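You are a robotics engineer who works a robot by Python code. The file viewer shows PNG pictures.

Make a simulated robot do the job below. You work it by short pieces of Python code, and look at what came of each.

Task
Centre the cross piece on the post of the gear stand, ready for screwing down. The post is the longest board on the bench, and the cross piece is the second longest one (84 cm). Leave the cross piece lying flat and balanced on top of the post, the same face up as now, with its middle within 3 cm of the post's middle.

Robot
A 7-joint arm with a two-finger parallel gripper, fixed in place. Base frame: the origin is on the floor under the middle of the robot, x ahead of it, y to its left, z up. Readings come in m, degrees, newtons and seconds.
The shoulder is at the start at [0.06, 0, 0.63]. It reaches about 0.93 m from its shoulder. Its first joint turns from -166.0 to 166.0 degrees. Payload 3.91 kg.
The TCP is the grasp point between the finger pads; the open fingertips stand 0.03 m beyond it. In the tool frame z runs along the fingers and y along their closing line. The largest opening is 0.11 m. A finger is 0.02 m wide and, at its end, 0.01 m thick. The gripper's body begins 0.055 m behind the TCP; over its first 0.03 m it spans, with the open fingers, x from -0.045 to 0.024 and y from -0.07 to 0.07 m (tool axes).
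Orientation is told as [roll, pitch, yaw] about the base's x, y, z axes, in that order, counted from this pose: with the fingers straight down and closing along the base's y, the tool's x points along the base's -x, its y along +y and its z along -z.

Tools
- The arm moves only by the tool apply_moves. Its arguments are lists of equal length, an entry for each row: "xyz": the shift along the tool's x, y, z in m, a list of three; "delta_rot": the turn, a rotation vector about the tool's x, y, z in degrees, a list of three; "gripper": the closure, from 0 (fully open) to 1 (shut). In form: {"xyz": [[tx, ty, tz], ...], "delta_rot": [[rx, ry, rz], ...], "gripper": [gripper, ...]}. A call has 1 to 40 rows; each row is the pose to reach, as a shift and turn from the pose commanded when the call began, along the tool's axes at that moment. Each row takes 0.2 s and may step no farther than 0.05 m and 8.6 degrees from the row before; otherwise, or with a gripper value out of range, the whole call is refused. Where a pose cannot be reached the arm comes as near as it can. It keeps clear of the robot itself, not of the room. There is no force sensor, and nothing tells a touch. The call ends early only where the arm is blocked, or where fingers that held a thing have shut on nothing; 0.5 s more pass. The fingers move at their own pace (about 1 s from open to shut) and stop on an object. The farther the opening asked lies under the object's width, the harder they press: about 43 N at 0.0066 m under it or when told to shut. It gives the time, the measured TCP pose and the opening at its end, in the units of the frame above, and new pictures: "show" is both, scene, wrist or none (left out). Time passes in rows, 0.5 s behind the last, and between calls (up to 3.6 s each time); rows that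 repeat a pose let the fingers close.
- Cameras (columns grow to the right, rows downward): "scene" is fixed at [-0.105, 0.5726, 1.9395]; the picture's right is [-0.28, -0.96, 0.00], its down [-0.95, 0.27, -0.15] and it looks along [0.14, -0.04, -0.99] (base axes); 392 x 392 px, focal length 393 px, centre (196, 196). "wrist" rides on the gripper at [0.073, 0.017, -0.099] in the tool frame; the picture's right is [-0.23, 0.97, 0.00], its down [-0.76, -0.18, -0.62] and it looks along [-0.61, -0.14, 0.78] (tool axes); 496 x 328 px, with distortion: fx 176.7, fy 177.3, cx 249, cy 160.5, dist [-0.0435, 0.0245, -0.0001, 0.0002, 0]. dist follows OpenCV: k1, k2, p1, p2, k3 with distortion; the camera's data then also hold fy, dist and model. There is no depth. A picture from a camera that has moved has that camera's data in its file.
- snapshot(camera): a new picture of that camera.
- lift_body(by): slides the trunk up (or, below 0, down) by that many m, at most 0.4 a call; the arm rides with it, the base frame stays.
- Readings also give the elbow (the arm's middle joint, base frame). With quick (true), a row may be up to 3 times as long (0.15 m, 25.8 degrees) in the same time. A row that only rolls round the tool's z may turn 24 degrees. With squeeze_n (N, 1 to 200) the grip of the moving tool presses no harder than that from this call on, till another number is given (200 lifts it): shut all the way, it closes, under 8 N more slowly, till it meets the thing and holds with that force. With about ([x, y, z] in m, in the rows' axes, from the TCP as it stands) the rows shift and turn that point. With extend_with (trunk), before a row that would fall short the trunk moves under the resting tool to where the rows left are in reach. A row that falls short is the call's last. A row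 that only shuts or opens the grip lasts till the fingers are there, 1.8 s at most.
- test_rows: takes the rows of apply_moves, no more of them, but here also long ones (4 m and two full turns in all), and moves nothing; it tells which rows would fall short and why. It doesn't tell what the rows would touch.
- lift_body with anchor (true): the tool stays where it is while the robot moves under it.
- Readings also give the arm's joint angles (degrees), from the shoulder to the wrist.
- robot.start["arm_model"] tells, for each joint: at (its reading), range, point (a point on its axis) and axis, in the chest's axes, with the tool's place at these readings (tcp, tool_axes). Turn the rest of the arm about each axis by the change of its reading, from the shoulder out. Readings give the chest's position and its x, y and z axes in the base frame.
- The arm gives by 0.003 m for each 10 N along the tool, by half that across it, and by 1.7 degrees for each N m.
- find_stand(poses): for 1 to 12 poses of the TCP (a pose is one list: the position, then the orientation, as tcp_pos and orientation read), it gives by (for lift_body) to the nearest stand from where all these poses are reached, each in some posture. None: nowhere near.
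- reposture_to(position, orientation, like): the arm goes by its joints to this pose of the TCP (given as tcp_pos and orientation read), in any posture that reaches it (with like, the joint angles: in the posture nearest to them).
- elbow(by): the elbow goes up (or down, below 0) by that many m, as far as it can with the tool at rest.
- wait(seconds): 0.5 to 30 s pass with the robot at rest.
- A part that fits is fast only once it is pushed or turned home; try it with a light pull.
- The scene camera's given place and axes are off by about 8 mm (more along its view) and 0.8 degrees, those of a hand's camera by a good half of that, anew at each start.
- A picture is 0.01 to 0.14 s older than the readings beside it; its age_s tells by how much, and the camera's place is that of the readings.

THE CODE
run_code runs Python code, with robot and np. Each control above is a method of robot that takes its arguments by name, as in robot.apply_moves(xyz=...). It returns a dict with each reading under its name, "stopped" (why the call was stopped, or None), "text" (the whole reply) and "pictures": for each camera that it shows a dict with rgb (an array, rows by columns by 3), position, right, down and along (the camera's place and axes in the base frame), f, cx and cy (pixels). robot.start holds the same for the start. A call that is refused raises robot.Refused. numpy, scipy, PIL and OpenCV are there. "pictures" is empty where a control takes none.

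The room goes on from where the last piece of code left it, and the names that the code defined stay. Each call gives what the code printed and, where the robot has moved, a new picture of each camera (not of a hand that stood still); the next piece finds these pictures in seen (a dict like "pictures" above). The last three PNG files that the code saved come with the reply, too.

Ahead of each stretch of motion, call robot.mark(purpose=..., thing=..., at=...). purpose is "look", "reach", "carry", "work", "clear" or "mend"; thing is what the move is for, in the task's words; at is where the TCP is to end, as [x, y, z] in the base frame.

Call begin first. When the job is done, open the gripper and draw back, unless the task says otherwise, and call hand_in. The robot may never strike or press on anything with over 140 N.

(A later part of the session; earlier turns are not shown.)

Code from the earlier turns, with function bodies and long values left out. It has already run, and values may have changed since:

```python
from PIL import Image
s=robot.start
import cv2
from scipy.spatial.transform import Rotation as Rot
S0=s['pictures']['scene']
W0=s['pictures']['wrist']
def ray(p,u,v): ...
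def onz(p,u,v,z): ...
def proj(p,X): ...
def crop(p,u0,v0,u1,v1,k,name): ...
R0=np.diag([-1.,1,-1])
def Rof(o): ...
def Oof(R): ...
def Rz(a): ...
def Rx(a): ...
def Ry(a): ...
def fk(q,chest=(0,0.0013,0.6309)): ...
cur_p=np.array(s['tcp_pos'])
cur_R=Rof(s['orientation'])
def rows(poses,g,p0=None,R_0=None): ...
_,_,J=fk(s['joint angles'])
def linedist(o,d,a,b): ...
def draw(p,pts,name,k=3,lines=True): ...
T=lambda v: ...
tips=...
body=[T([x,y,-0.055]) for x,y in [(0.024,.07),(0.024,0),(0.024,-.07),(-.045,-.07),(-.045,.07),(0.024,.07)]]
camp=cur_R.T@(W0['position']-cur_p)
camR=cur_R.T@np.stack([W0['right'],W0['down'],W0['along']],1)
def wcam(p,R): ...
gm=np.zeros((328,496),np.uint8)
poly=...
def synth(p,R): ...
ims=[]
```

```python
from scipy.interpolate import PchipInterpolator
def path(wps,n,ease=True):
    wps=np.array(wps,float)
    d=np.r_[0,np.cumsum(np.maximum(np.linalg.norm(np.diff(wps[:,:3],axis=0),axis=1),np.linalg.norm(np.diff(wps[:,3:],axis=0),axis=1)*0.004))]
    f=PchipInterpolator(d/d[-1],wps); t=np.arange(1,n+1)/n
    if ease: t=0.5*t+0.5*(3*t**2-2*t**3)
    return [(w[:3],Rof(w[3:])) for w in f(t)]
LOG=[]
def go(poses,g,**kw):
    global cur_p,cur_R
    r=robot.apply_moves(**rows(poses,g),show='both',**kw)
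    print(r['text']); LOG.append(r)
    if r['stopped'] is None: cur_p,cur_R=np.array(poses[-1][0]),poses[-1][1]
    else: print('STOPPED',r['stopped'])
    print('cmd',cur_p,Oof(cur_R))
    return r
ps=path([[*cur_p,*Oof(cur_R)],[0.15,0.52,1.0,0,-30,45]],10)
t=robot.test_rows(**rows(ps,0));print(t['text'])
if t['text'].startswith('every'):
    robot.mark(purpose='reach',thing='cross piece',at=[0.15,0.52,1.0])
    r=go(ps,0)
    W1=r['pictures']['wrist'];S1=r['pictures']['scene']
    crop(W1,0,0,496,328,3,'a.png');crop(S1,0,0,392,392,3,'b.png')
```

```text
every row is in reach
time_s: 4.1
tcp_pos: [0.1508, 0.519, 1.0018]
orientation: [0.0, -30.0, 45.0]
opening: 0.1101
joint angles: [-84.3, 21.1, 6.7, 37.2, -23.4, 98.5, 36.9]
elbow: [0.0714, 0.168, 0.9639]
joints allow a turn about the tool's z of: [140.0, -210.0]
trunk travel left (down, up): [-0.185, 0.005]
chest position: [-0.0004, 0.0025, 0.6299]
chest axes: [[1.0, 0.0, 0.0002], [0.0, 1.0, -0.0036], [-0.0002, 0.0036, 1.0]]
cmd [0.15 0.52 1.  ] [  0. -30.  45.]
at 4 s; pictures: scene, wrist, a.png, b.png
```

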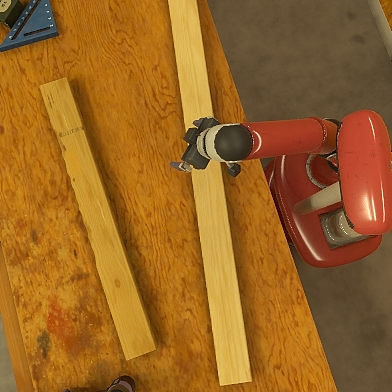

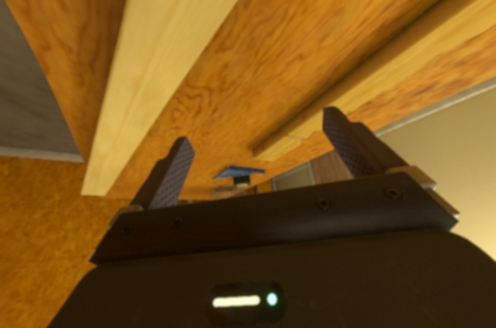

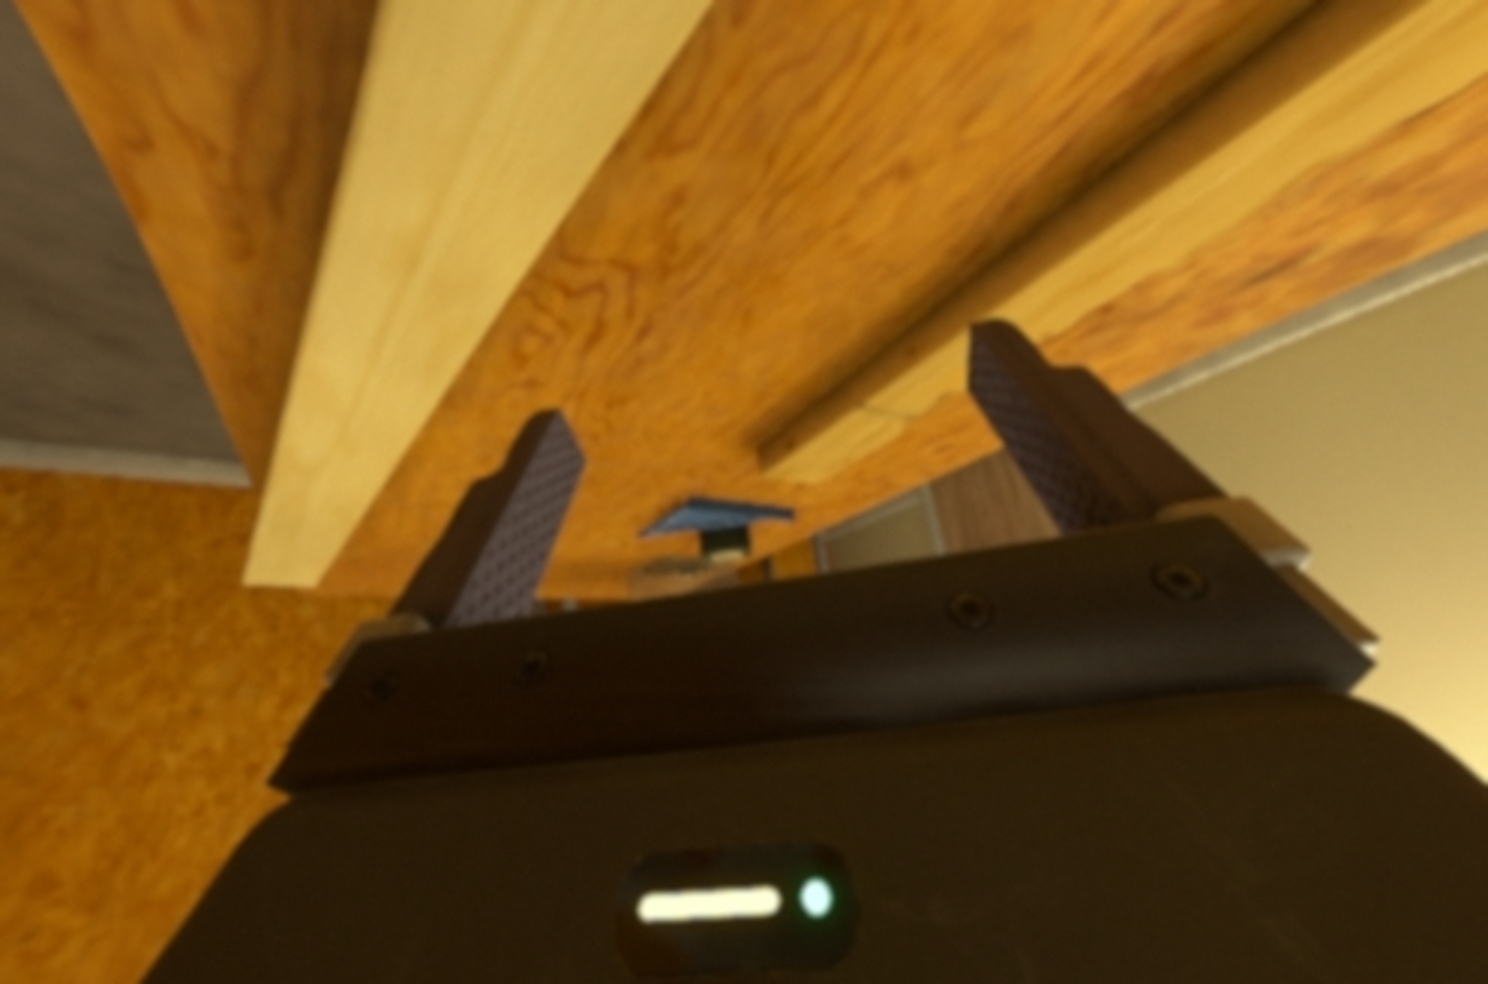

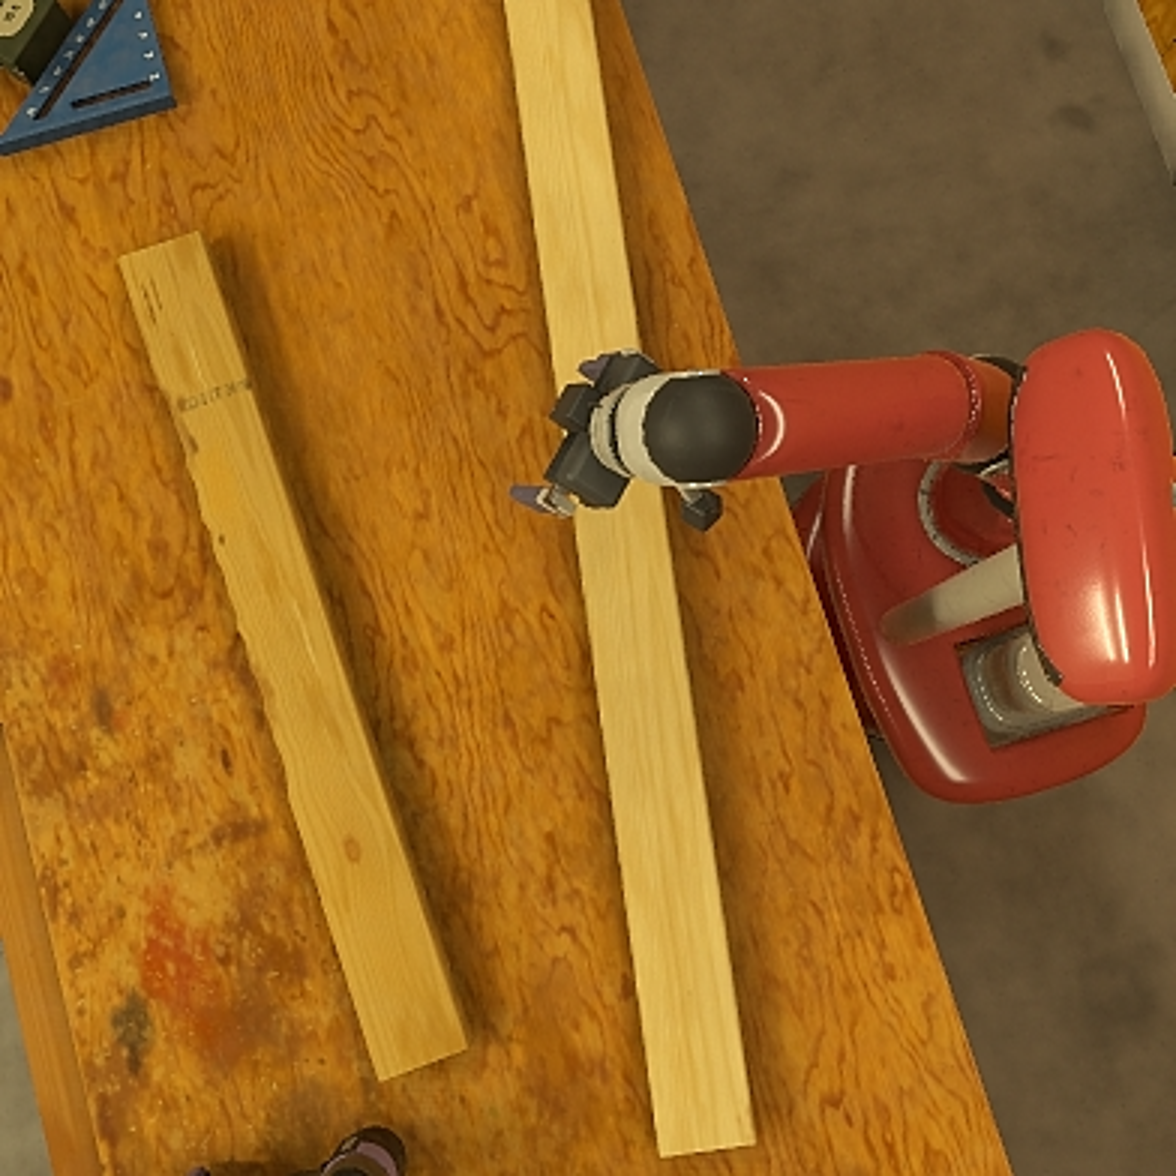

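```python
for z in [0.80,0.81,0.82]:
    print(z,[onz(W1,u/3-.5,v/3-.5,z)[:2] for u,v in [(244,584),(318,587),(381,0),(714,0),(767,473),(815,484)]])
def avg(cam,n=6):
    ps=[robot.snapshot(camera=cam)['pictures'][cam] for i in range(n)]
    d=dict(ps[-1]); d['rgb']=np.mean([p['rgb'] for p in ps],0).round().astype(np.uint8); return d
W1=avg('wrist');S1=avg('scene')
print(W1['position'],wcam(cur_p,cur_R)['position'])
def rect(p,z,x0=-0.1,x1=1.2,y0=0.25,y1=1.1,res=0.001):
    xs=np.arange(x0,x1,res);ys=np.arange(y1,y0,-res)
    X,Y=np.meshgrid(xs,ys);P=np.stack([X.ravel(),Y.ravel(),np.full(X.size,z)],1)
    uv=fproj(p,P).astype(np.float32)
    return cv2.remap(p['rgb'],uv[:,0].reshape(X.shape),uv[:,1].reshape(X.shape),cv2.INTER_CUBIC)
def fproj(p,X):
    X=np.atleast_2d(X)-p['position'];a=X@p['along'];bad=a<0.25*np.linalg.norm(X,axis=1);a=np.where(bad,1,a)
    x=X@p['right']/a;y=X@p['down']/a
    if p.get('dist') is not None:
        k1,k2,p1,p2,k3=p['dist'];r2=x*x+y*y;k=1+k1*r2+k2*r2*r2
        x,y=x*k+2*p1*x*y+p2*(r2+2*x*x),y*k+p1*(r2+2*y*y)+2*p2*x*y
    uv=np.stack([x*p['f']+p['cx'],y*p.get('fy',p['f'])+p['cy']],1);uv[bad]=-999
    return uv
Image.fromarray(rect(W1,0.772)).save('a.png');Image.fromarray(rect(S0,0.772)).save('b.png')
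crop(W1,60,130,300,215,6,'c.png')
```

```text
0.8 [array([1.1675, 0.2597]), array([1.1842, 0.35  ]), array([0.212 , 0.4237]), array([0.1492, 0.5292]), array([0.5279, 0.8231]), array([0.537, 0.908])]
0.81 [array([1.1233, 0.2674]), array([1.1392, 0.3541]), array([0.2059, 0.4248]), array([0.1457, 0.5262]), array([0.5092, 0.8083]), array([0.518 , 0.8898])]
0.82 [array([1.079, 0.275]), array([1.0943, 0.3581]), array([0.1998, 0.426 ]), array([0.1421, 0.5231]), array([0.4905, 0.7935]), array([0.4989, 0.8716])]
[0.0596 0.4518 1.0504] [0.0603 0.4529 1.0488]
at 4 s; pictures: a.png, b.png, c.png
```

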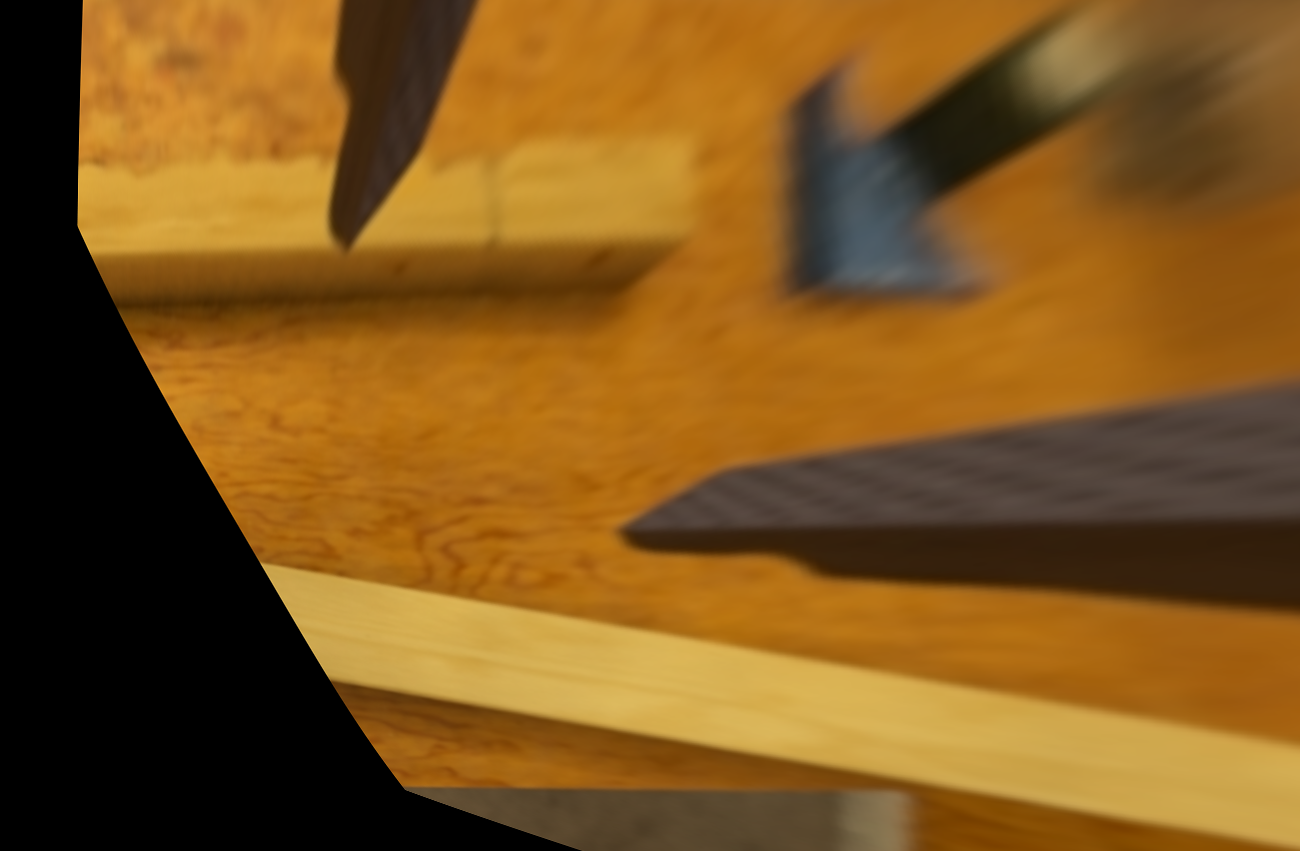

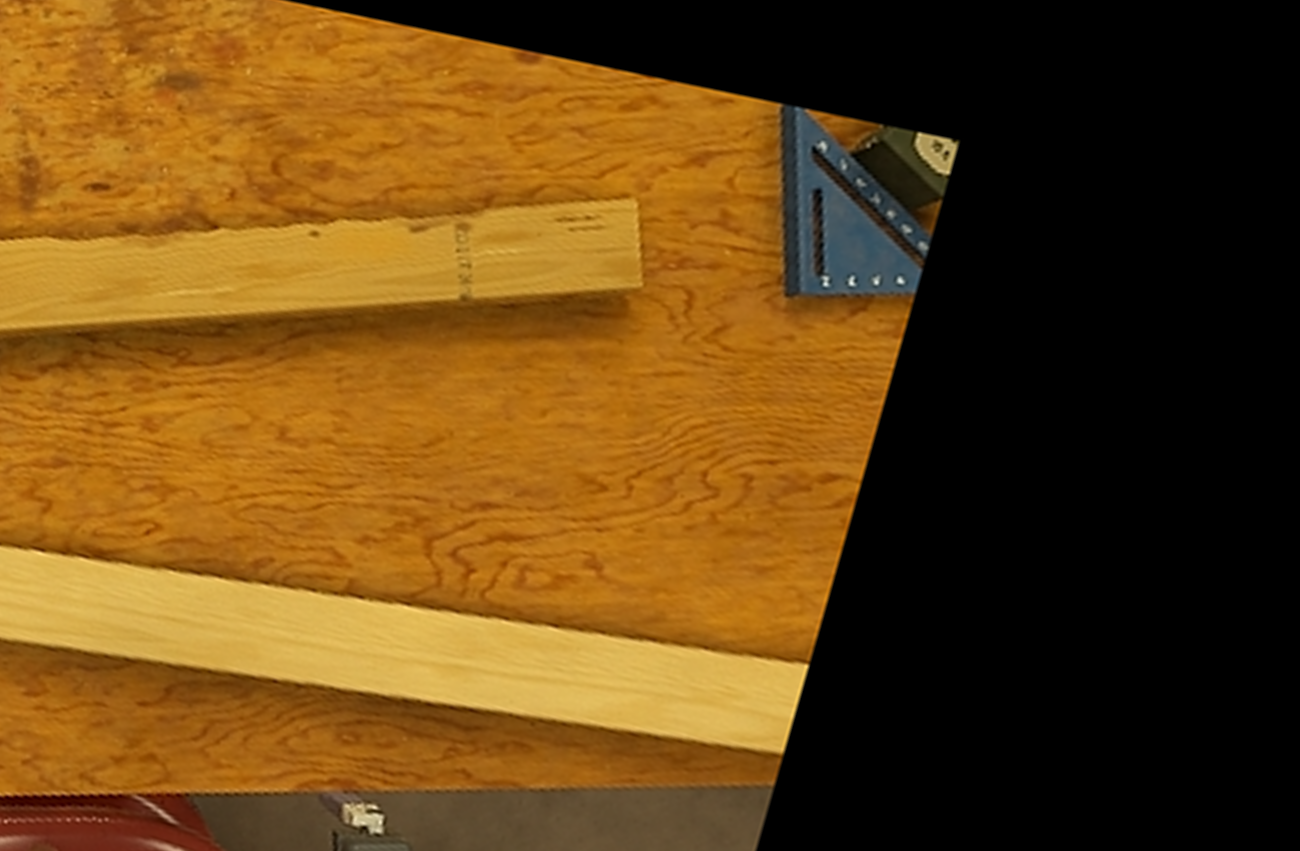

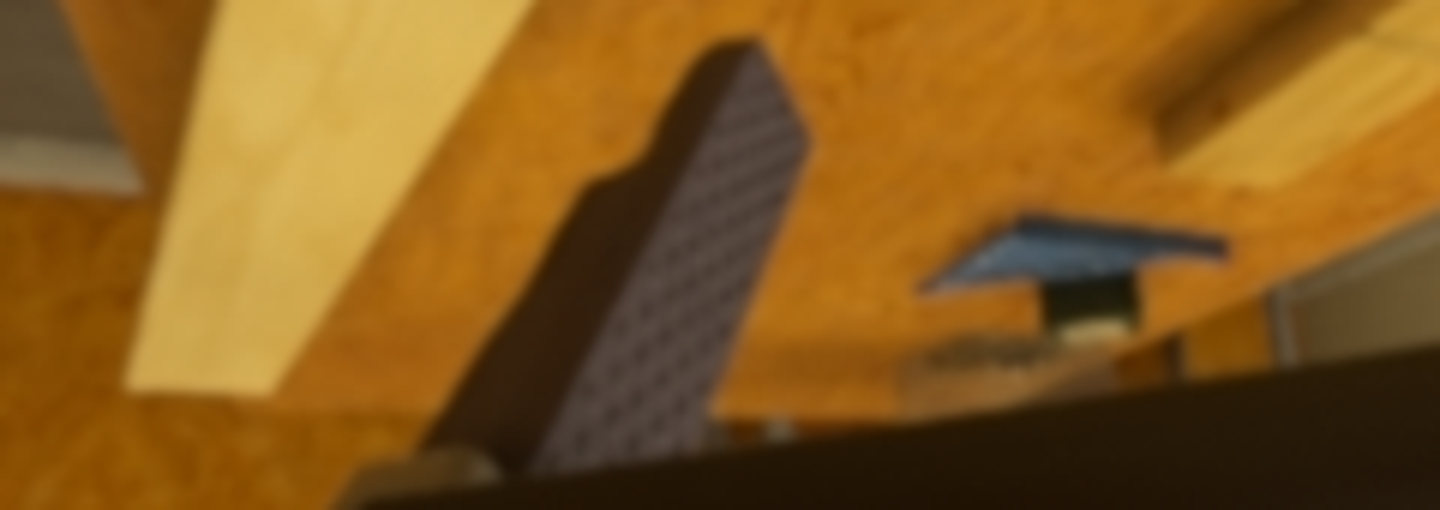

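```python
from scipy.optimize import least_squares
from scipy.ndimage import map_coordinates,gaussian_filter,gaussian_filter1d
def adj(p,d):
    A=np.stack([p['right'],p['down'],p['along']],1); U,_,Vt=np.linalg.svd(A);A=U@Vt
    q=dict(p);q['position']=p['position']+A@d[:3];A=A@Rot.from_rotvec(d[3:6]).as_matrix()
    q['right'],q['down'],q['along']=A.T;return q
def rays(p,uv):
    uv=np.atleast_2d(np.array(uv,float))
    if p.get('dist') is not None:
        K=np.array([[p['f'],0,p['cx']],[0,p['fy'],p['cy']],[0,0,1.]])
        xy=cv2.undistortPointsIter(uv[:,None],K,np.array(p['dist']),None,None,(3,50,1e-9))[:,0]
    else: xy=(uv-[p['cx'],p['cy']])/p['f']
    return p['along']+xy[:,:1]*p['right']+xy[:,1:]*p['down']
def onzs(p,uv,z):
    d=rays(p,uv);return p['position']+d*((z-p['position'][2])/d[:,2])[:,None]
def corners(b,z):
    x,y,a,L,w=b;u=np.array([np.cos(a),np.sin(a),0]);v=np.array([-np.sin(a),np.cos(a),0]);c=np.array([x,y,z])
    return np.array([c-u*L/2-v*w/2,c+u*L/2-v*w/2,c+u*L/2+v*w/2,c-u*L/2+v*w/2])
gmd=cv2.dilate(gm,np.ones((9,9),np.uint8))
def edgepts(p,A,B,n,w=4,mask=None,sign=0,chan=(0,.5,.5),thr=2.0):
    g=p['rgb'].astype(float)@np.array(chan);X=np.linspace(A,B,n);uv=fproj(p,X);uv2=fproj(p,X+(B-A)*1e-3);out=[]
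    H,W=g.shape;ts=np.arange(-w,w+.01,.1)
    for a,b in zip(uv,uv2):
        if not(3<a[0]<W-4 and 3<a[1]<H-4):continue
        if mask is not None and mask[int(a[1]),int(a[0])]:continue
        t=(b-a)/np.linalg.norm(b-a);nn=np.array([-t[1],t[0]])
        pr=np.mean([map_coordinates(g,[a[1]+ts*nn[1]+k*t[1],a[0]+ts*nn[0]+k*t[0]],order=1,mode='nearest') for k in(-1.5,-.75,0,.75,1.5)],0)
        d=gaussian_filter1d(pr,5,order=1)*10;d=abs(d) if sign==0 else d*sign
        i=d.argmax()
        if d[i]>thr and 3<i<len(ts)-4: out.append(a+ts[i]*nn)
    return np.array(out).reshape(-1,2)
def boardmask(p,b,z0,z1,m=0.006):
    M=np.zeros(p['rgb'].shape[:2],np.uint8);b=np.array(b)+[0,0,0,2*m,2*m]
    c0,c1=corners(b,z0),corners(b,z1)
    for t in np.arange(0,1,0.02):
        P=np.array([c[i]+(c[j]-c[i])*tt for c in(c0,c1) for i,j in((0,1),(3,2)) for tt in(t,t+0.02)]);uv=fproj(p,P)
        if (uv==-999).any():continue
        cv2.fillConvexPoly(M,cv2.convexHull(uv.round().astype(np.int32)),1)
    return M
def matches(pa,ma,pb,mb,z,search=18,half=22,step=22,thr=0.6,box=(-0.6,0.9,0.32,1.2)):
    res=0.0015;kw=dict(x0=box[0],x1=box[1],y0=box[2],y1=box[3],res=res)
    def prep(p,m):
        g=rect(p,z,**kw).astype(np.float32)[...,:2].mean(2);q=dict(p);q['rgb']=(1-m).astype(np.float32);v=rect(q,z,**kw)>0.99
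        g=np.log(g+5);vf=v.astype(np.float32)
        h=gaussian_filter(g*vf,1.6)/(gaussian_filter(vf,1.6)+1e-6)-gaussian_filter(g*vf,9)/(gaussian_filter(vf,9)+1e-6)
        return (h*vf).astype(np.float32),v
    a,va=prep(pa,ma);b,vb=prep(pb,mb);out=[];m=half+search
    for i in range(m,a.shape[0]-m,step):
        for j in range(m,a.shape[1]-m,step):
            sl=np.s_[i-half:i+half+1,j-half:j+half+1]
            if va[sl].mean()<0.9 or vb[sl].mean()<0.9:continue
            c=cv2.matchTemplate(b[i-m:i+m+1,j-m:j+m+1],a[sl],cv2.TM_CCOEFF_NORMED);y,x=np.unravel_index(c.argmax(),c.shape)
            if c[y,x]<thr or min(x,y)==0 or max(x,y)==2*search:continue
            dx=0.5*(c[y,x-1]-c[y,x+1])/(c[y,x-1]-2*c[y,x]+c[y,x+1]);dy=0.5*(c[y-1,x]-c[y+1,x])/(c[y-1,x]-2*c[y,x]+c[y+1,x])
            A=np.array([box[0]+j*res,box[3]-i*res,z]);B=A+[(x+dx-search)*res,-(y+dy-search)*res,0]
            out.append(np.r_[fproj(pa,A)[0],fproj(pb,B)[0],c[y,x],A[:2],(B-A)[:2]])
    return np.array(out).reshape(-1,9)
post=np.array([0.33,0.44,np.radians(-8.9),1.62,0.087]);cross=np.array([0.095,0.82,np.radians(3.7),0.84,0.084])
mS=boardmask(S0,post,.77,.81,.012)|boardmask(S0,cross,.77,.81,.01);mS[:56,:64]=1
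for W in(W0,W1):
    m=gmd|boardmask(W,post,.77,.81,.015)|boardmask(W,cross,.77,.81,.015)
    M=matches(W,m,S0,mS,0.772,box=(-0.6,0.9,0.27,1.2));print(len(M));print(M[::3,4:])
```

```text
25
[[ 0.8152  0.483   0.744  -0.     -0.004 ]
 [ 0.9355  0.351   0.678   0.0036 -0.0082]
 [ 0.8716  0.285   0.645   0.004  -0.0097]
 [ 0.8941  0.384   0.645   0.0032 -0.0068]
 [ 0.9436  0.285   0.612   0.0051 -0.0095]
 [ 0.9187  0.252   0.579   0.0061 -0.0103]
 [ 0.9479  0.12    0.348   0.0128 -0.0109]
 [ 0.6976  0.219   0.348   0.0121 -0.0078]
 [ 0.8881  0.318   0.348   0.0102 -0.0052]]
100
[[ 0.8589  0.021   1.074  -0.0001 -0.0249]
 [ 0.8682  0.12    1.074  -0.0015 -0.0226]
 [ 0.9028  0.054   1.041   0.0003 -0.0224]
 [ 0.8376  0.153   1.041  -0.0009 -0.0195]
 [ 0.9302  0.087   1.008   0.0003 -0.0201]
 [ 0.74    0.417   1.008  -0.0051 -0.0083]
 [ 0.8227  0.054   0.975   0.0016 -0.0224]
 [ 0.6788  0.351   0.744   0.0055 -0.006 ]
 [ 0.7963  0.45    0.744   0.0045 -0.0047]
 [ 0.6873  0.549   0.744   0.0019 -0.0012]
 [ 0.7282  0.648   0.744   0.0031  0.0025]
 [ 0.8986  0.186   0.711   0.0069 -0.0126]
 [ 0.8544  0.285   0.711   0.0054 -0.0092]
 [ 0.9152  0.384   0.711   0.0044 -0.0061]
 [ 0.893   0.483   0.711   0.0033 -0.003 ]
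 [ 0.706   0.582   0.711   0.0029 -0.0002]
 [ 0.7536  0.681   0.711   0.0025  0.0031]
 [ 0.9513  0.153   0.678   0.0076 -0.0126]
 [ 0.9043  0.252   0.678   0.0066 -0.0098]
 [ 0.9159  0.351   0.678   0.0062 -0.0064]
 [ 0.8894  0.45    0.678   0.0051 -0.003 ]
 [ 0.7326  0.549   0.678   0.0041 -0.0003]
 [ 0.9256  0.219   0.645   0.0074 -0.0102]
 [ 0.9156  0.318   0.645   0.0059 -0.007 ]
 [ 0.9461  0.417   0.645   0.0061 -0.0045]
 [ 0.8414  0.516   0.645   0.005  -0.0014]
 [ 0.9011  0.219   0.612   0.0088 -0.0097]
 [ 0.922   0.318   0.612   0.0076 -0.0068]
 [ 0.9357  0.417   0.612   0.0066 -0.0042]
 [ 0.9208  0.219   0.579   0.0103 -0.0092]
 [ 0.9415  0.318   0.579   0.0083 -0.0062]
 [ 0.9449  0.417   0.579   0.0077 -0.0035]
 [ 0.9318  0.351   0.546   0.009  -0.0048]
 [ 0.9264  0.45    0.546   0.0088 -0.0019]]
at 4 s; pictures: none, as the robot has not moved
```

```python
# x: 0-5 scene, 6-11 wrist mount, 12 bench z, 13 post top, 14 cross top, 15-19 post, 20-24 cross, 25 bench edge y, 26 edge slope, then 6 per wrist view
VIEWS=[W0,W1];MATCH={};EDG=[];BALL=[]
x=np.r_[np.zeros(12),0.772,0.81,0.81,post,cross,0.312,0,np.zeros(12)]
def cam(x,i): return adj(S0,x[:6]) if i<0 else adj(VIEWS[i],x[6:12]+x[27+6*i:33+6*i])
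def line(x,k):
    if k=='bench':return np.array([-0.6,x[25]-.6*x[26],x[12]]),np.array([0.75,x[25]+.75*x[26],x[12]])
    c=corners(x[15:20],x[13]) if k[0]=='p' else corners(x[20:25],x[14]);i=int(k[1]);return c[i],c[(i+1)%4]
def addedge(i,k,t0=0.02,t1=0.98,n=60,w=5,p=None,**kw):
    c=cam(x,i)
    if p is not None:c['rgb']=p['rgb']
    A,B=line(x,k);pts=edgepts(c,A+(B-A)*t0,A+(B-A)*t1,n,w,mask=gmd if i>=0 else None,**kw)
    if len(pts):EDG.append((i,k,pts))
def eres(x,e,C):
    i,k,pts=e;c=C[i];A,B=line(x,k);n=np.cross(A-c['position'],B-A)
    return rays(c,pts)@n/np.hypot(n@c['right'],n@c['down'])*c['f']
def resid(x,split=False):
    C={i:cam(x,i) for i in range(-1,len(VIEWS))};r=[]
    for i,M in MATCH.items(): r.append(((fproj(C[i],onzs(C[-1],M[:,2:4],x[12]))-M[:,:2])/0.3).ravel())
    for e in EDG: r.append(eres(x,e,C)/0.3*min(1,np.sqrt(8/len(e[2]))))
    r=[np.sign(a)*np.sqrt(2*np.log1p(a*a/2)) for a in r] if not split else r
    for P,uv in BALL: r.append((fproj(C[-1],P)[0]-uv)/1.0)
    r.append(x[:6]/[.006,.006,.01,.01,.01,.01]);r.append(x[6:12]/[.003,.003,.005,.006,.006,.006])
    r.append(x[27:]/np.tile([.001]*3+[.0015]*3,len(VIEWS)));r.append(np.array([(x[23]-0.84)/0.003,x[26]/0.02]))
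    return r if split else np.concatenate(r)
def solve():
    global x
    o=least_squares(resid,x,x_scale=0.003);x=o.x;sd=np.sqrt(np.diag(np.linalg.pinv(o.jac.T@o.jac)))
    print('cost',o.cost,len(o.fun));print('scene',x[:6],'wrist',x[6:12]);print('z',x[12:15],sd[12:15]);print('post',x[15:20],np.degrees(x[17]),sd[15:20]);print('cross',x[20:25],np.degrees(x[22]),sd[20:25]);print('edge',x[25:27],x[27:])
for i,W in enumerate(VIEWS):
    m=gmd|boardmask(W,post,.77,.81,.015)|boardmask(W,cross,.77,.81,.015)
    MATCH[i]=matches(W,m,S0,mS,0.772,box=(-0.6,0.9,0.27,1.2),thr=0.68)
def alledges(w):
    EDG.clear()
    for k in('p0','p2','c0','bench'):addedge(-1,k,w=w)
    for k in('p3','c1','c3'):addedge(-1,k,.15,.85,12,w=w+2)
    addedge(-1,'c2',.02,.16,10,w=w);addedge(-1,'c2',.8,.98,10,w=w)
    for k in('p0','p2','bench'):addedge(0,k,n=150,w=w)
    for k in('p0','p2','c0'):addedge(1,k,n=100,w=w)
    addedge(1,'bench',0,.95,80,w=w);addedge(1,'p1',.2,.8,10,w=w);addedge(1,'c1',.2,.8,8,w=w);addedge(1,'c2',.02,.16,8,w=w)
def showedges(i,name,k=3):
    c=cam(x,i);im=cv2.resize(c['rgb'],None,fx=k,fy=k,interpolation=cv2.INTER_CUBIC)
    for kk in('p0','p1','p2','p3','c0','c1','c2','c3','bench'):
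        for a in fproj(c,np.linspace(*line(x,kk),150 if kk[1] in '02e' else 12)):cv2.circle(im,tuple(((a+.5)*k-.5).round().astype(int).tolist()),1,(0,0,255),-1)
    for e in EDG:
        if e[0]==i:
            for a in e[2]:cv2.circle(im,tuple(((a+.5)*k-.5).round().astype(int).tolist()),2,(0,255,0),-1)
    Image.fromarray(im).save(name)
x[15:20]=[0.33,0.435,np.radians(-9),1.62,0.087]
alledges(7);solve();alledges(3);solve()
for e in EDG:
    rr=eres(x,e,{i:cam(x,i) for i in(-1,0,1)});print(e[0],e[1],len(rr),round(np.median(rr),2),round(rr.std(),2))
showedges(-1,'a.png');showedges(0,'b.png');showedges(1,'c.png')
```

```text
cost 275.98569892187317 799
scene [-0.0033  0.0058 -0.0023 -0.0049 -0.0017  0.0147] wrist [-0.0025 -0.0001  0.001  -0.0027  0.0106 -0.0056]
z [0.7787 0.8096 0.8157] [0.003  0.0031 0.003 ]
post [ 0.3449  0.4475 -0.16    1.6614  0.0889] -9.168762783443341 [0.0036 0.0026 0.0037 0.0076 0.0004]
cross [0.091  0.8272 0.0506 0.8401 0.0858] 2.898628404677654 [0.0023 0.0027 0.0038 0.0028 0.0005]
edge [0.3177 0.0049] [ 0.0002 -0.0004  0.0001 -0.0001  0.0008  0.0003 -0.0004  0.0004 -0.0001
 -0.0001 -0.0002 -0.0007]
cost 115.87494031543096 819
scene [-0.0013  0.0082 -0.0019 -0.0028 -0.0036  0.0135] wrist [-0.0025 -0.      0.0009 -0.0027  0.0115 -0.006 ]
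z [0.7789 0.8138 0.8164] [0.003 0.003 0.003]
post [ 0.3384  0.4491 -0.1591  1.6443  0.0881] -9.11674252964067 [0.0033 0.0026 0.0037 0.007  0.0004]
cross [0.0909 0.8273 0.0524 0.84   0.0858] 3.0009412971388945 [0.0022 0.0027 0.0038 0.0028 0.0005]
edge [0.3182 0.0058] [ 0.0002 -0.0003 -0.      0.0006  0.0004  0.0008 -0.0004  0.0003  0.0001
 -0.0007  0.0003 -0.0012]
-1 p0 41 -0.06 0.11
-1 p2 41 0.02 0.12
-1 c0 60 -0.1 0.14
-1 bench 56 0.09 0.76
-1 p3 12 -0.03 0.09
-1 c1 12 -0.03 0.05
-1 c3 12 -0.0 0.06
-1 c2 10 0.04 0.15
-1 c2 10 -0.02 0.08
0 p0 17 -0.13 0.33
0 p2 15 -0.0 0.1
0 bench 35 0.11 1.06
1 p0 58 -0.01 0.15
1 p2 62 0.0 0.07
1 c0 56 0.09 0.19
1 bench 24 -0.09 1.02
1 p1 10 0.01 0.08
1 c1 8 0.26 0.14
1 c2 8 -0.06 0.07
at 4 s; pictures: a.png, b.png, c.png
```

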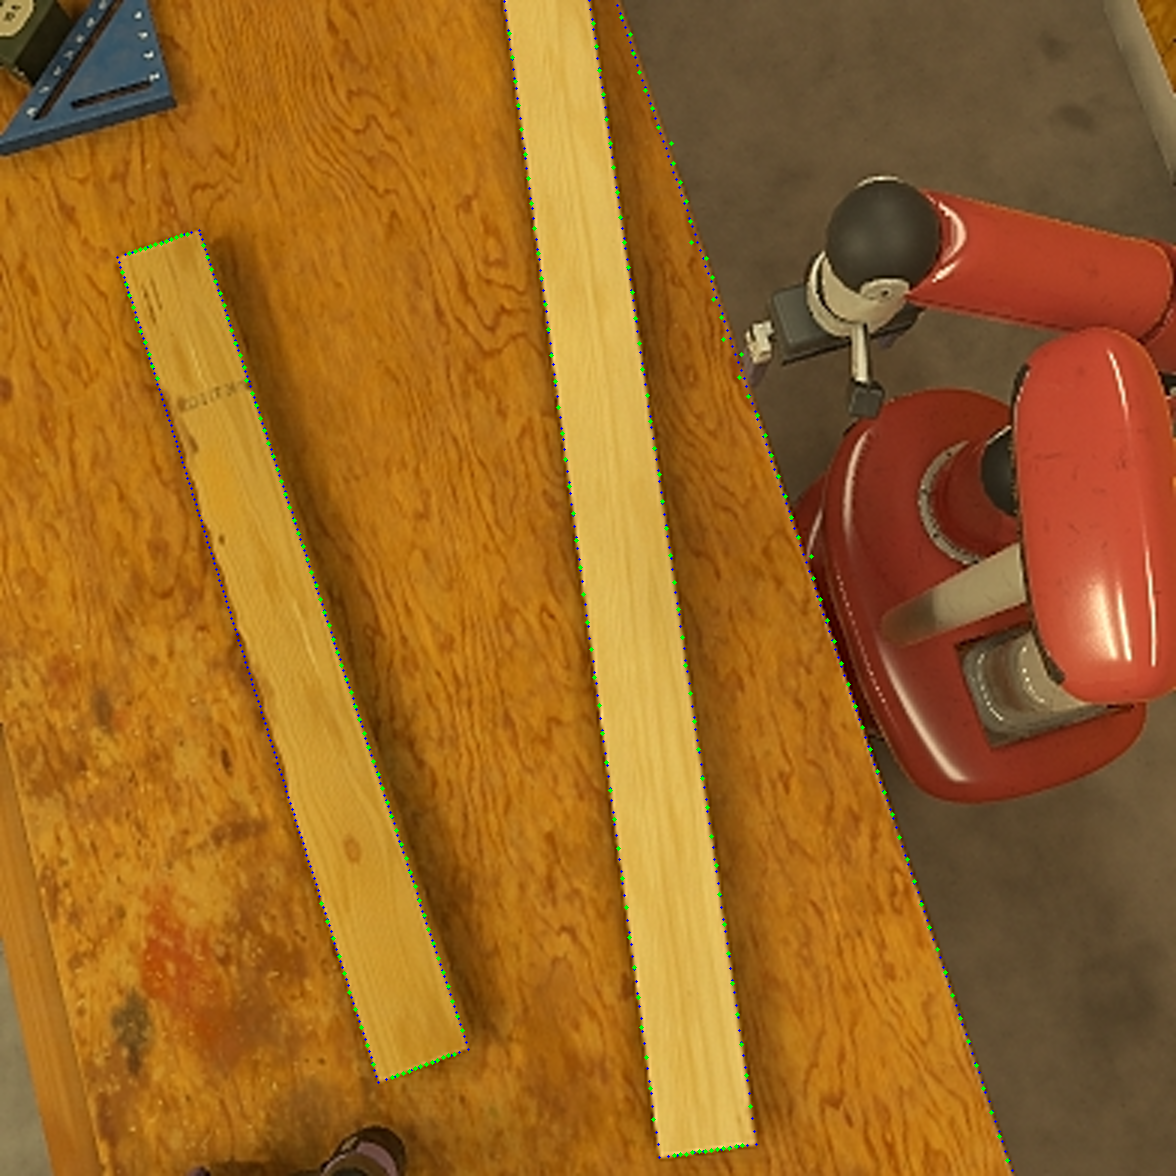

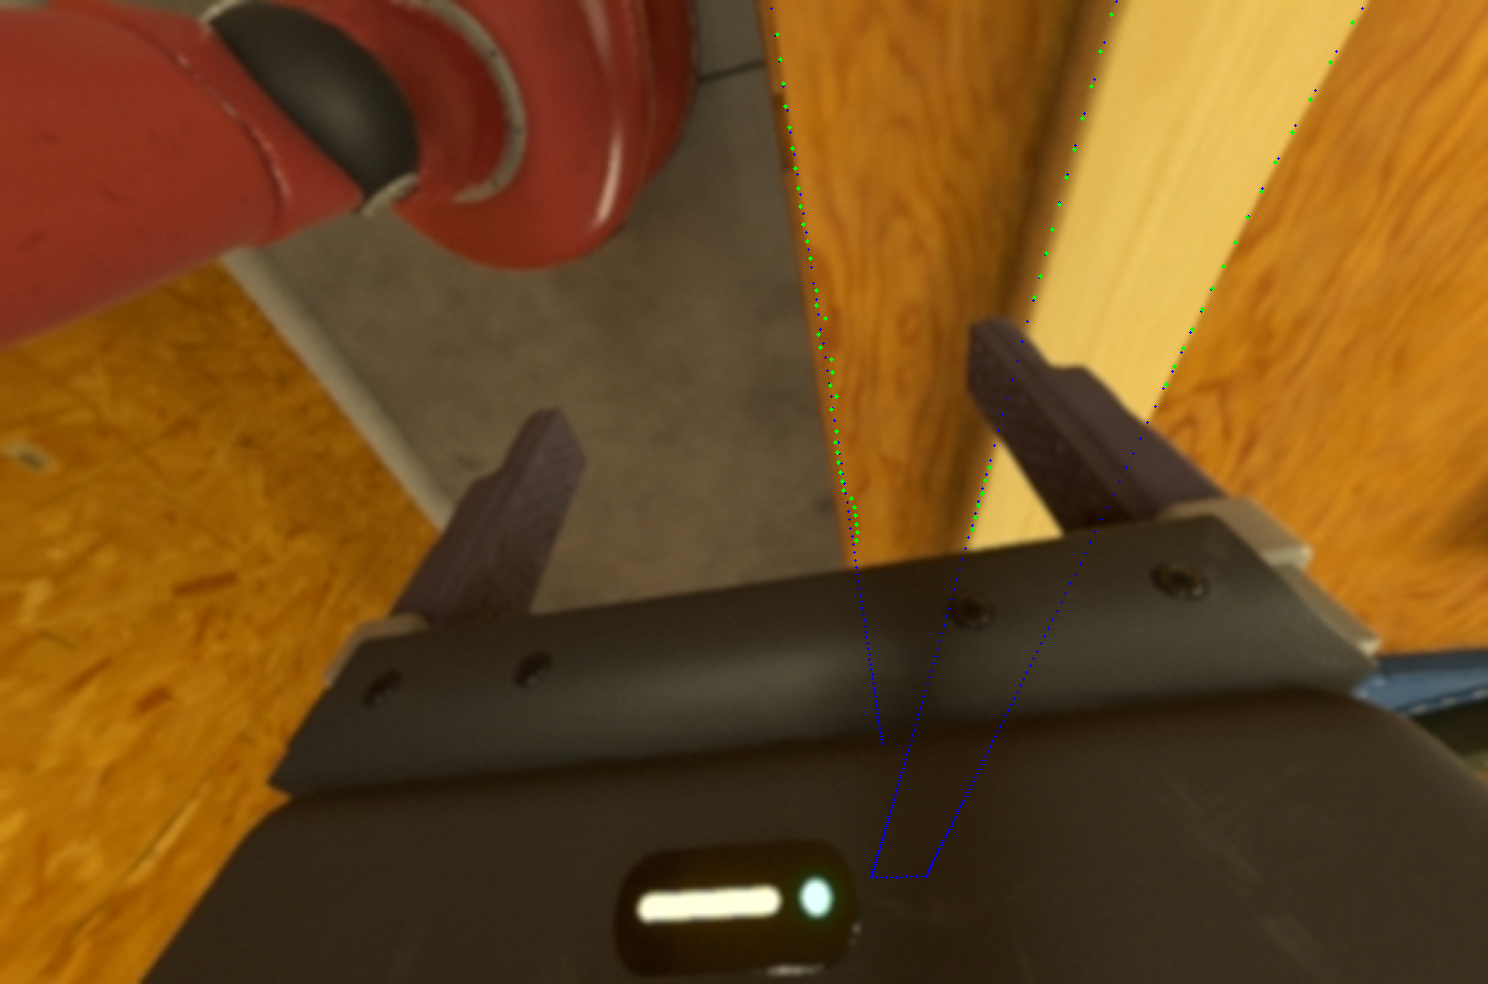

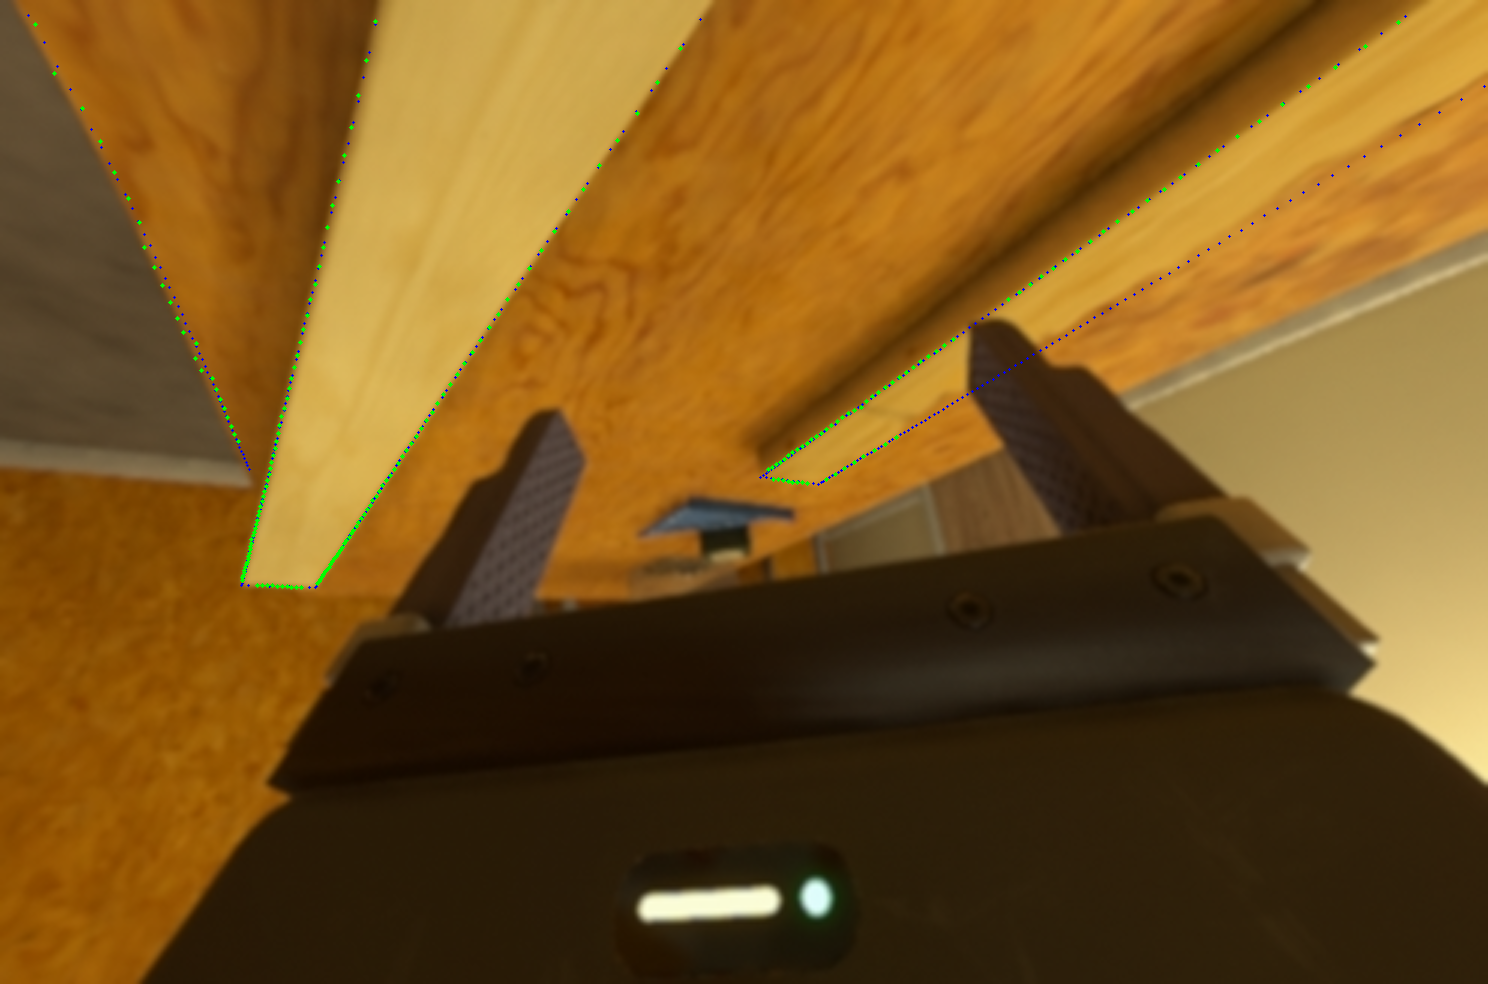

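```python
EDG[:]=[e for e in EDG if e[1]!='bench']
addedge(-1,'bench',0,.35,25,w=3,chan=(1,0,-1));addedge(-1,'bench',.65,1,25,w=3,chan=(1,0,-1));addedge(1,'bench',0,.95,80,w=3,chan=(1,0,-1));solve()
for W,r_ in((W0,s),(W1,LOG[0])):
    print(Rof(r_['orientation']).T@(W['position']-r_['tcp_pos']), fk(r_['joint angles'],r_['chest position'])[0],r_['tcp_pos'])
SH=np.array([0.06,0.002,0.629])
def elbow_up(p,R):
    w=np.array(p)-0.205*R[:,2];d=w-SH;D=np.linalg.norm(d);a,b=0.3764,0.3478
    if D>a+b:return w,None,D
    u=d/D;l=(a*a-b*b+D*D)/(2*D);h=np.sqrt(a*a-l*l);n=np.array([0,0,1.])-u[2]*u;n/=np.linalg.norm(n)
    return w,SH+l*u+h*n,D
TIP=np.array([0.01,0,0.03])
for y in(0.805,0.815,0.825,0.84):
    for th in(52,54,56,58,60,62):
        R=Rof([0,-th,93]);p=np.array([0.091,y,0.809])-R@TIP;w,e,D=elbow_up(p,R)
        if e is not None:print(y,th,'D %.3f'%D,e,'elbow-bench %.3f'%np.hypot(max(0,0.314-e[1]),e[2]-0.779),'cam',p+R@[0.08,.019,-.108])
crop(S1,230,100,350,190,9,'a.png');crop(W1,120,90,420,220,5,'b.png')
```

```text
cost 59.181532573604144 770
scene [-0.0012  0.0096 -0.0017 -0.0015 -0.0038  0.0131] wrist [-0.0024  0.0002  0.001  -0.0026  0.0116 -0.0064]
z [0.7788 0.8138 0.8164] [0.003 0.003 0.003]
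post [ 0.3393  0.4491 -0.1589  1.6452  0.0881] -9.101821917629316 [0.0033 0.0026 0.0037 0.007  0.0004]
cross [0.0911 0.8273 0.053  0.8401 0.0857] 3.03779137645571 [0.0022 0.0027 0.0038 0.0028 0.0005]
edge [0.3174 0.0022] [ 0.0002 -0.0002  0.      0.0005  0.0004  0.0009 -0.0005  0.0003  0.
 -0.0006  0.0003 -0.0013]
[ 0.0716  0.0159 -0.0977] [0.1682 0.2867 0.9801] [0.1675, 0.2895, 0.9781]
[ 0.0727  0.017  -0.0981] [0.151  0.5175 1.0029] [0.1508, 0.519, 1.0018]
0.805 52 D 0.708 [0.0787 0.2918 0.8684] elbow-bench 0.092 cam [0.08   0.6524 0.8388]
0.805 54 D 0.701 [0.0784 0.2823 0.8796] elbow-bench 0.105 cam [0.08   0.6514 0.8335]
0.805 56 D 0.693 [0.0781 0.2743 0.8883] elbow-bench 0.116 cam [0.0801 0.6507 0.8281]
0.805 58 D 0.686 [0.0779 0.2674 0.8953] elbow-bench 0.125 cam [0.0801 0.6501 0.8228]
0.805 60 D 0.679 [0.0778 0.2614 0.9011] elbow-bench 0.133 cam [0.0801 0.6497 0.8174]
0.805 62 D 0.672 [0.0776 0.2562 0.906 ] elbow-bench 0.140 cam [0.0801 0.6495 0.812 ]
0.815 52 D 0.717 [0.0795 0.3088 0.8463] elbow-bench 0.067 cam [0.08   0.6624 0.8388]
0.815 54 D 0.710 [0.079  0.2964 0.8627] elbow-bench 0.086 cam [0.08   0.6614 0.8335]
0.815 56 D 0.702 [0.0787 0.287  0.8741] elbow-bench 0.099 cam [0.0801 0.6607 0.8281]
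0.815 58 D 0.695 [0.0784 0.2793 0.8829] elbow-bench 0.110 cam [0.0801 0.6601 0.8228]
0.815 60 D 0.688 [0.0782 0.2727 0.8899] elbow-bench 0.118 cam [0.0801 0.6597 0.8174]
0.815 62 D 0.681 [0.0781 0.267  0.8957] elbow-bench 0.126 cam [0.0801 0.6595 0.812 ]
0.825 54 D 0.719 [0.0798 0.314  0.8386] elbow-bench 0.060 cam [0.08   0.6714 0.8335]
0.825 56 D 0.711 [0.0793 0.3014 0.8562] elbow-bench 0.078 cam [0.0801 0.6707 0.8281]
0.825 58 D 0.704 [0.079  0.2922 0.868 ] elbow-bench 0.092 cam [0.0801 0.6701 0.8228]
0.825 60 D 0.697 [0.0787 0.2846 0.8769] elbow-bench 0.102 cam [0.0801 0.6697 0.8174]
0.825 62 D 0.690 [0.0785 0.2783 0.884 ] elbow-bench 0.111 cam [0.0801 0.6695 0.812 ]
0.84 58 D 0.717 [0.08   0.3157 0.8361] elbow-bench 0.057 cam [0.0801 0.6851 0.8228]
0.84 60 D 0.710 [0.0796 0.3048 0.8517] elbow-bench 0.073 cam [0.0801 0.6847 0.8174]
0.84 62 D 0.704 [0.0793 0.2967 0.8624] elbow-bench 0.085 cam [0.0801 0.6845 0.812 ]
at 4 s; pictures: a.png, b.png
```

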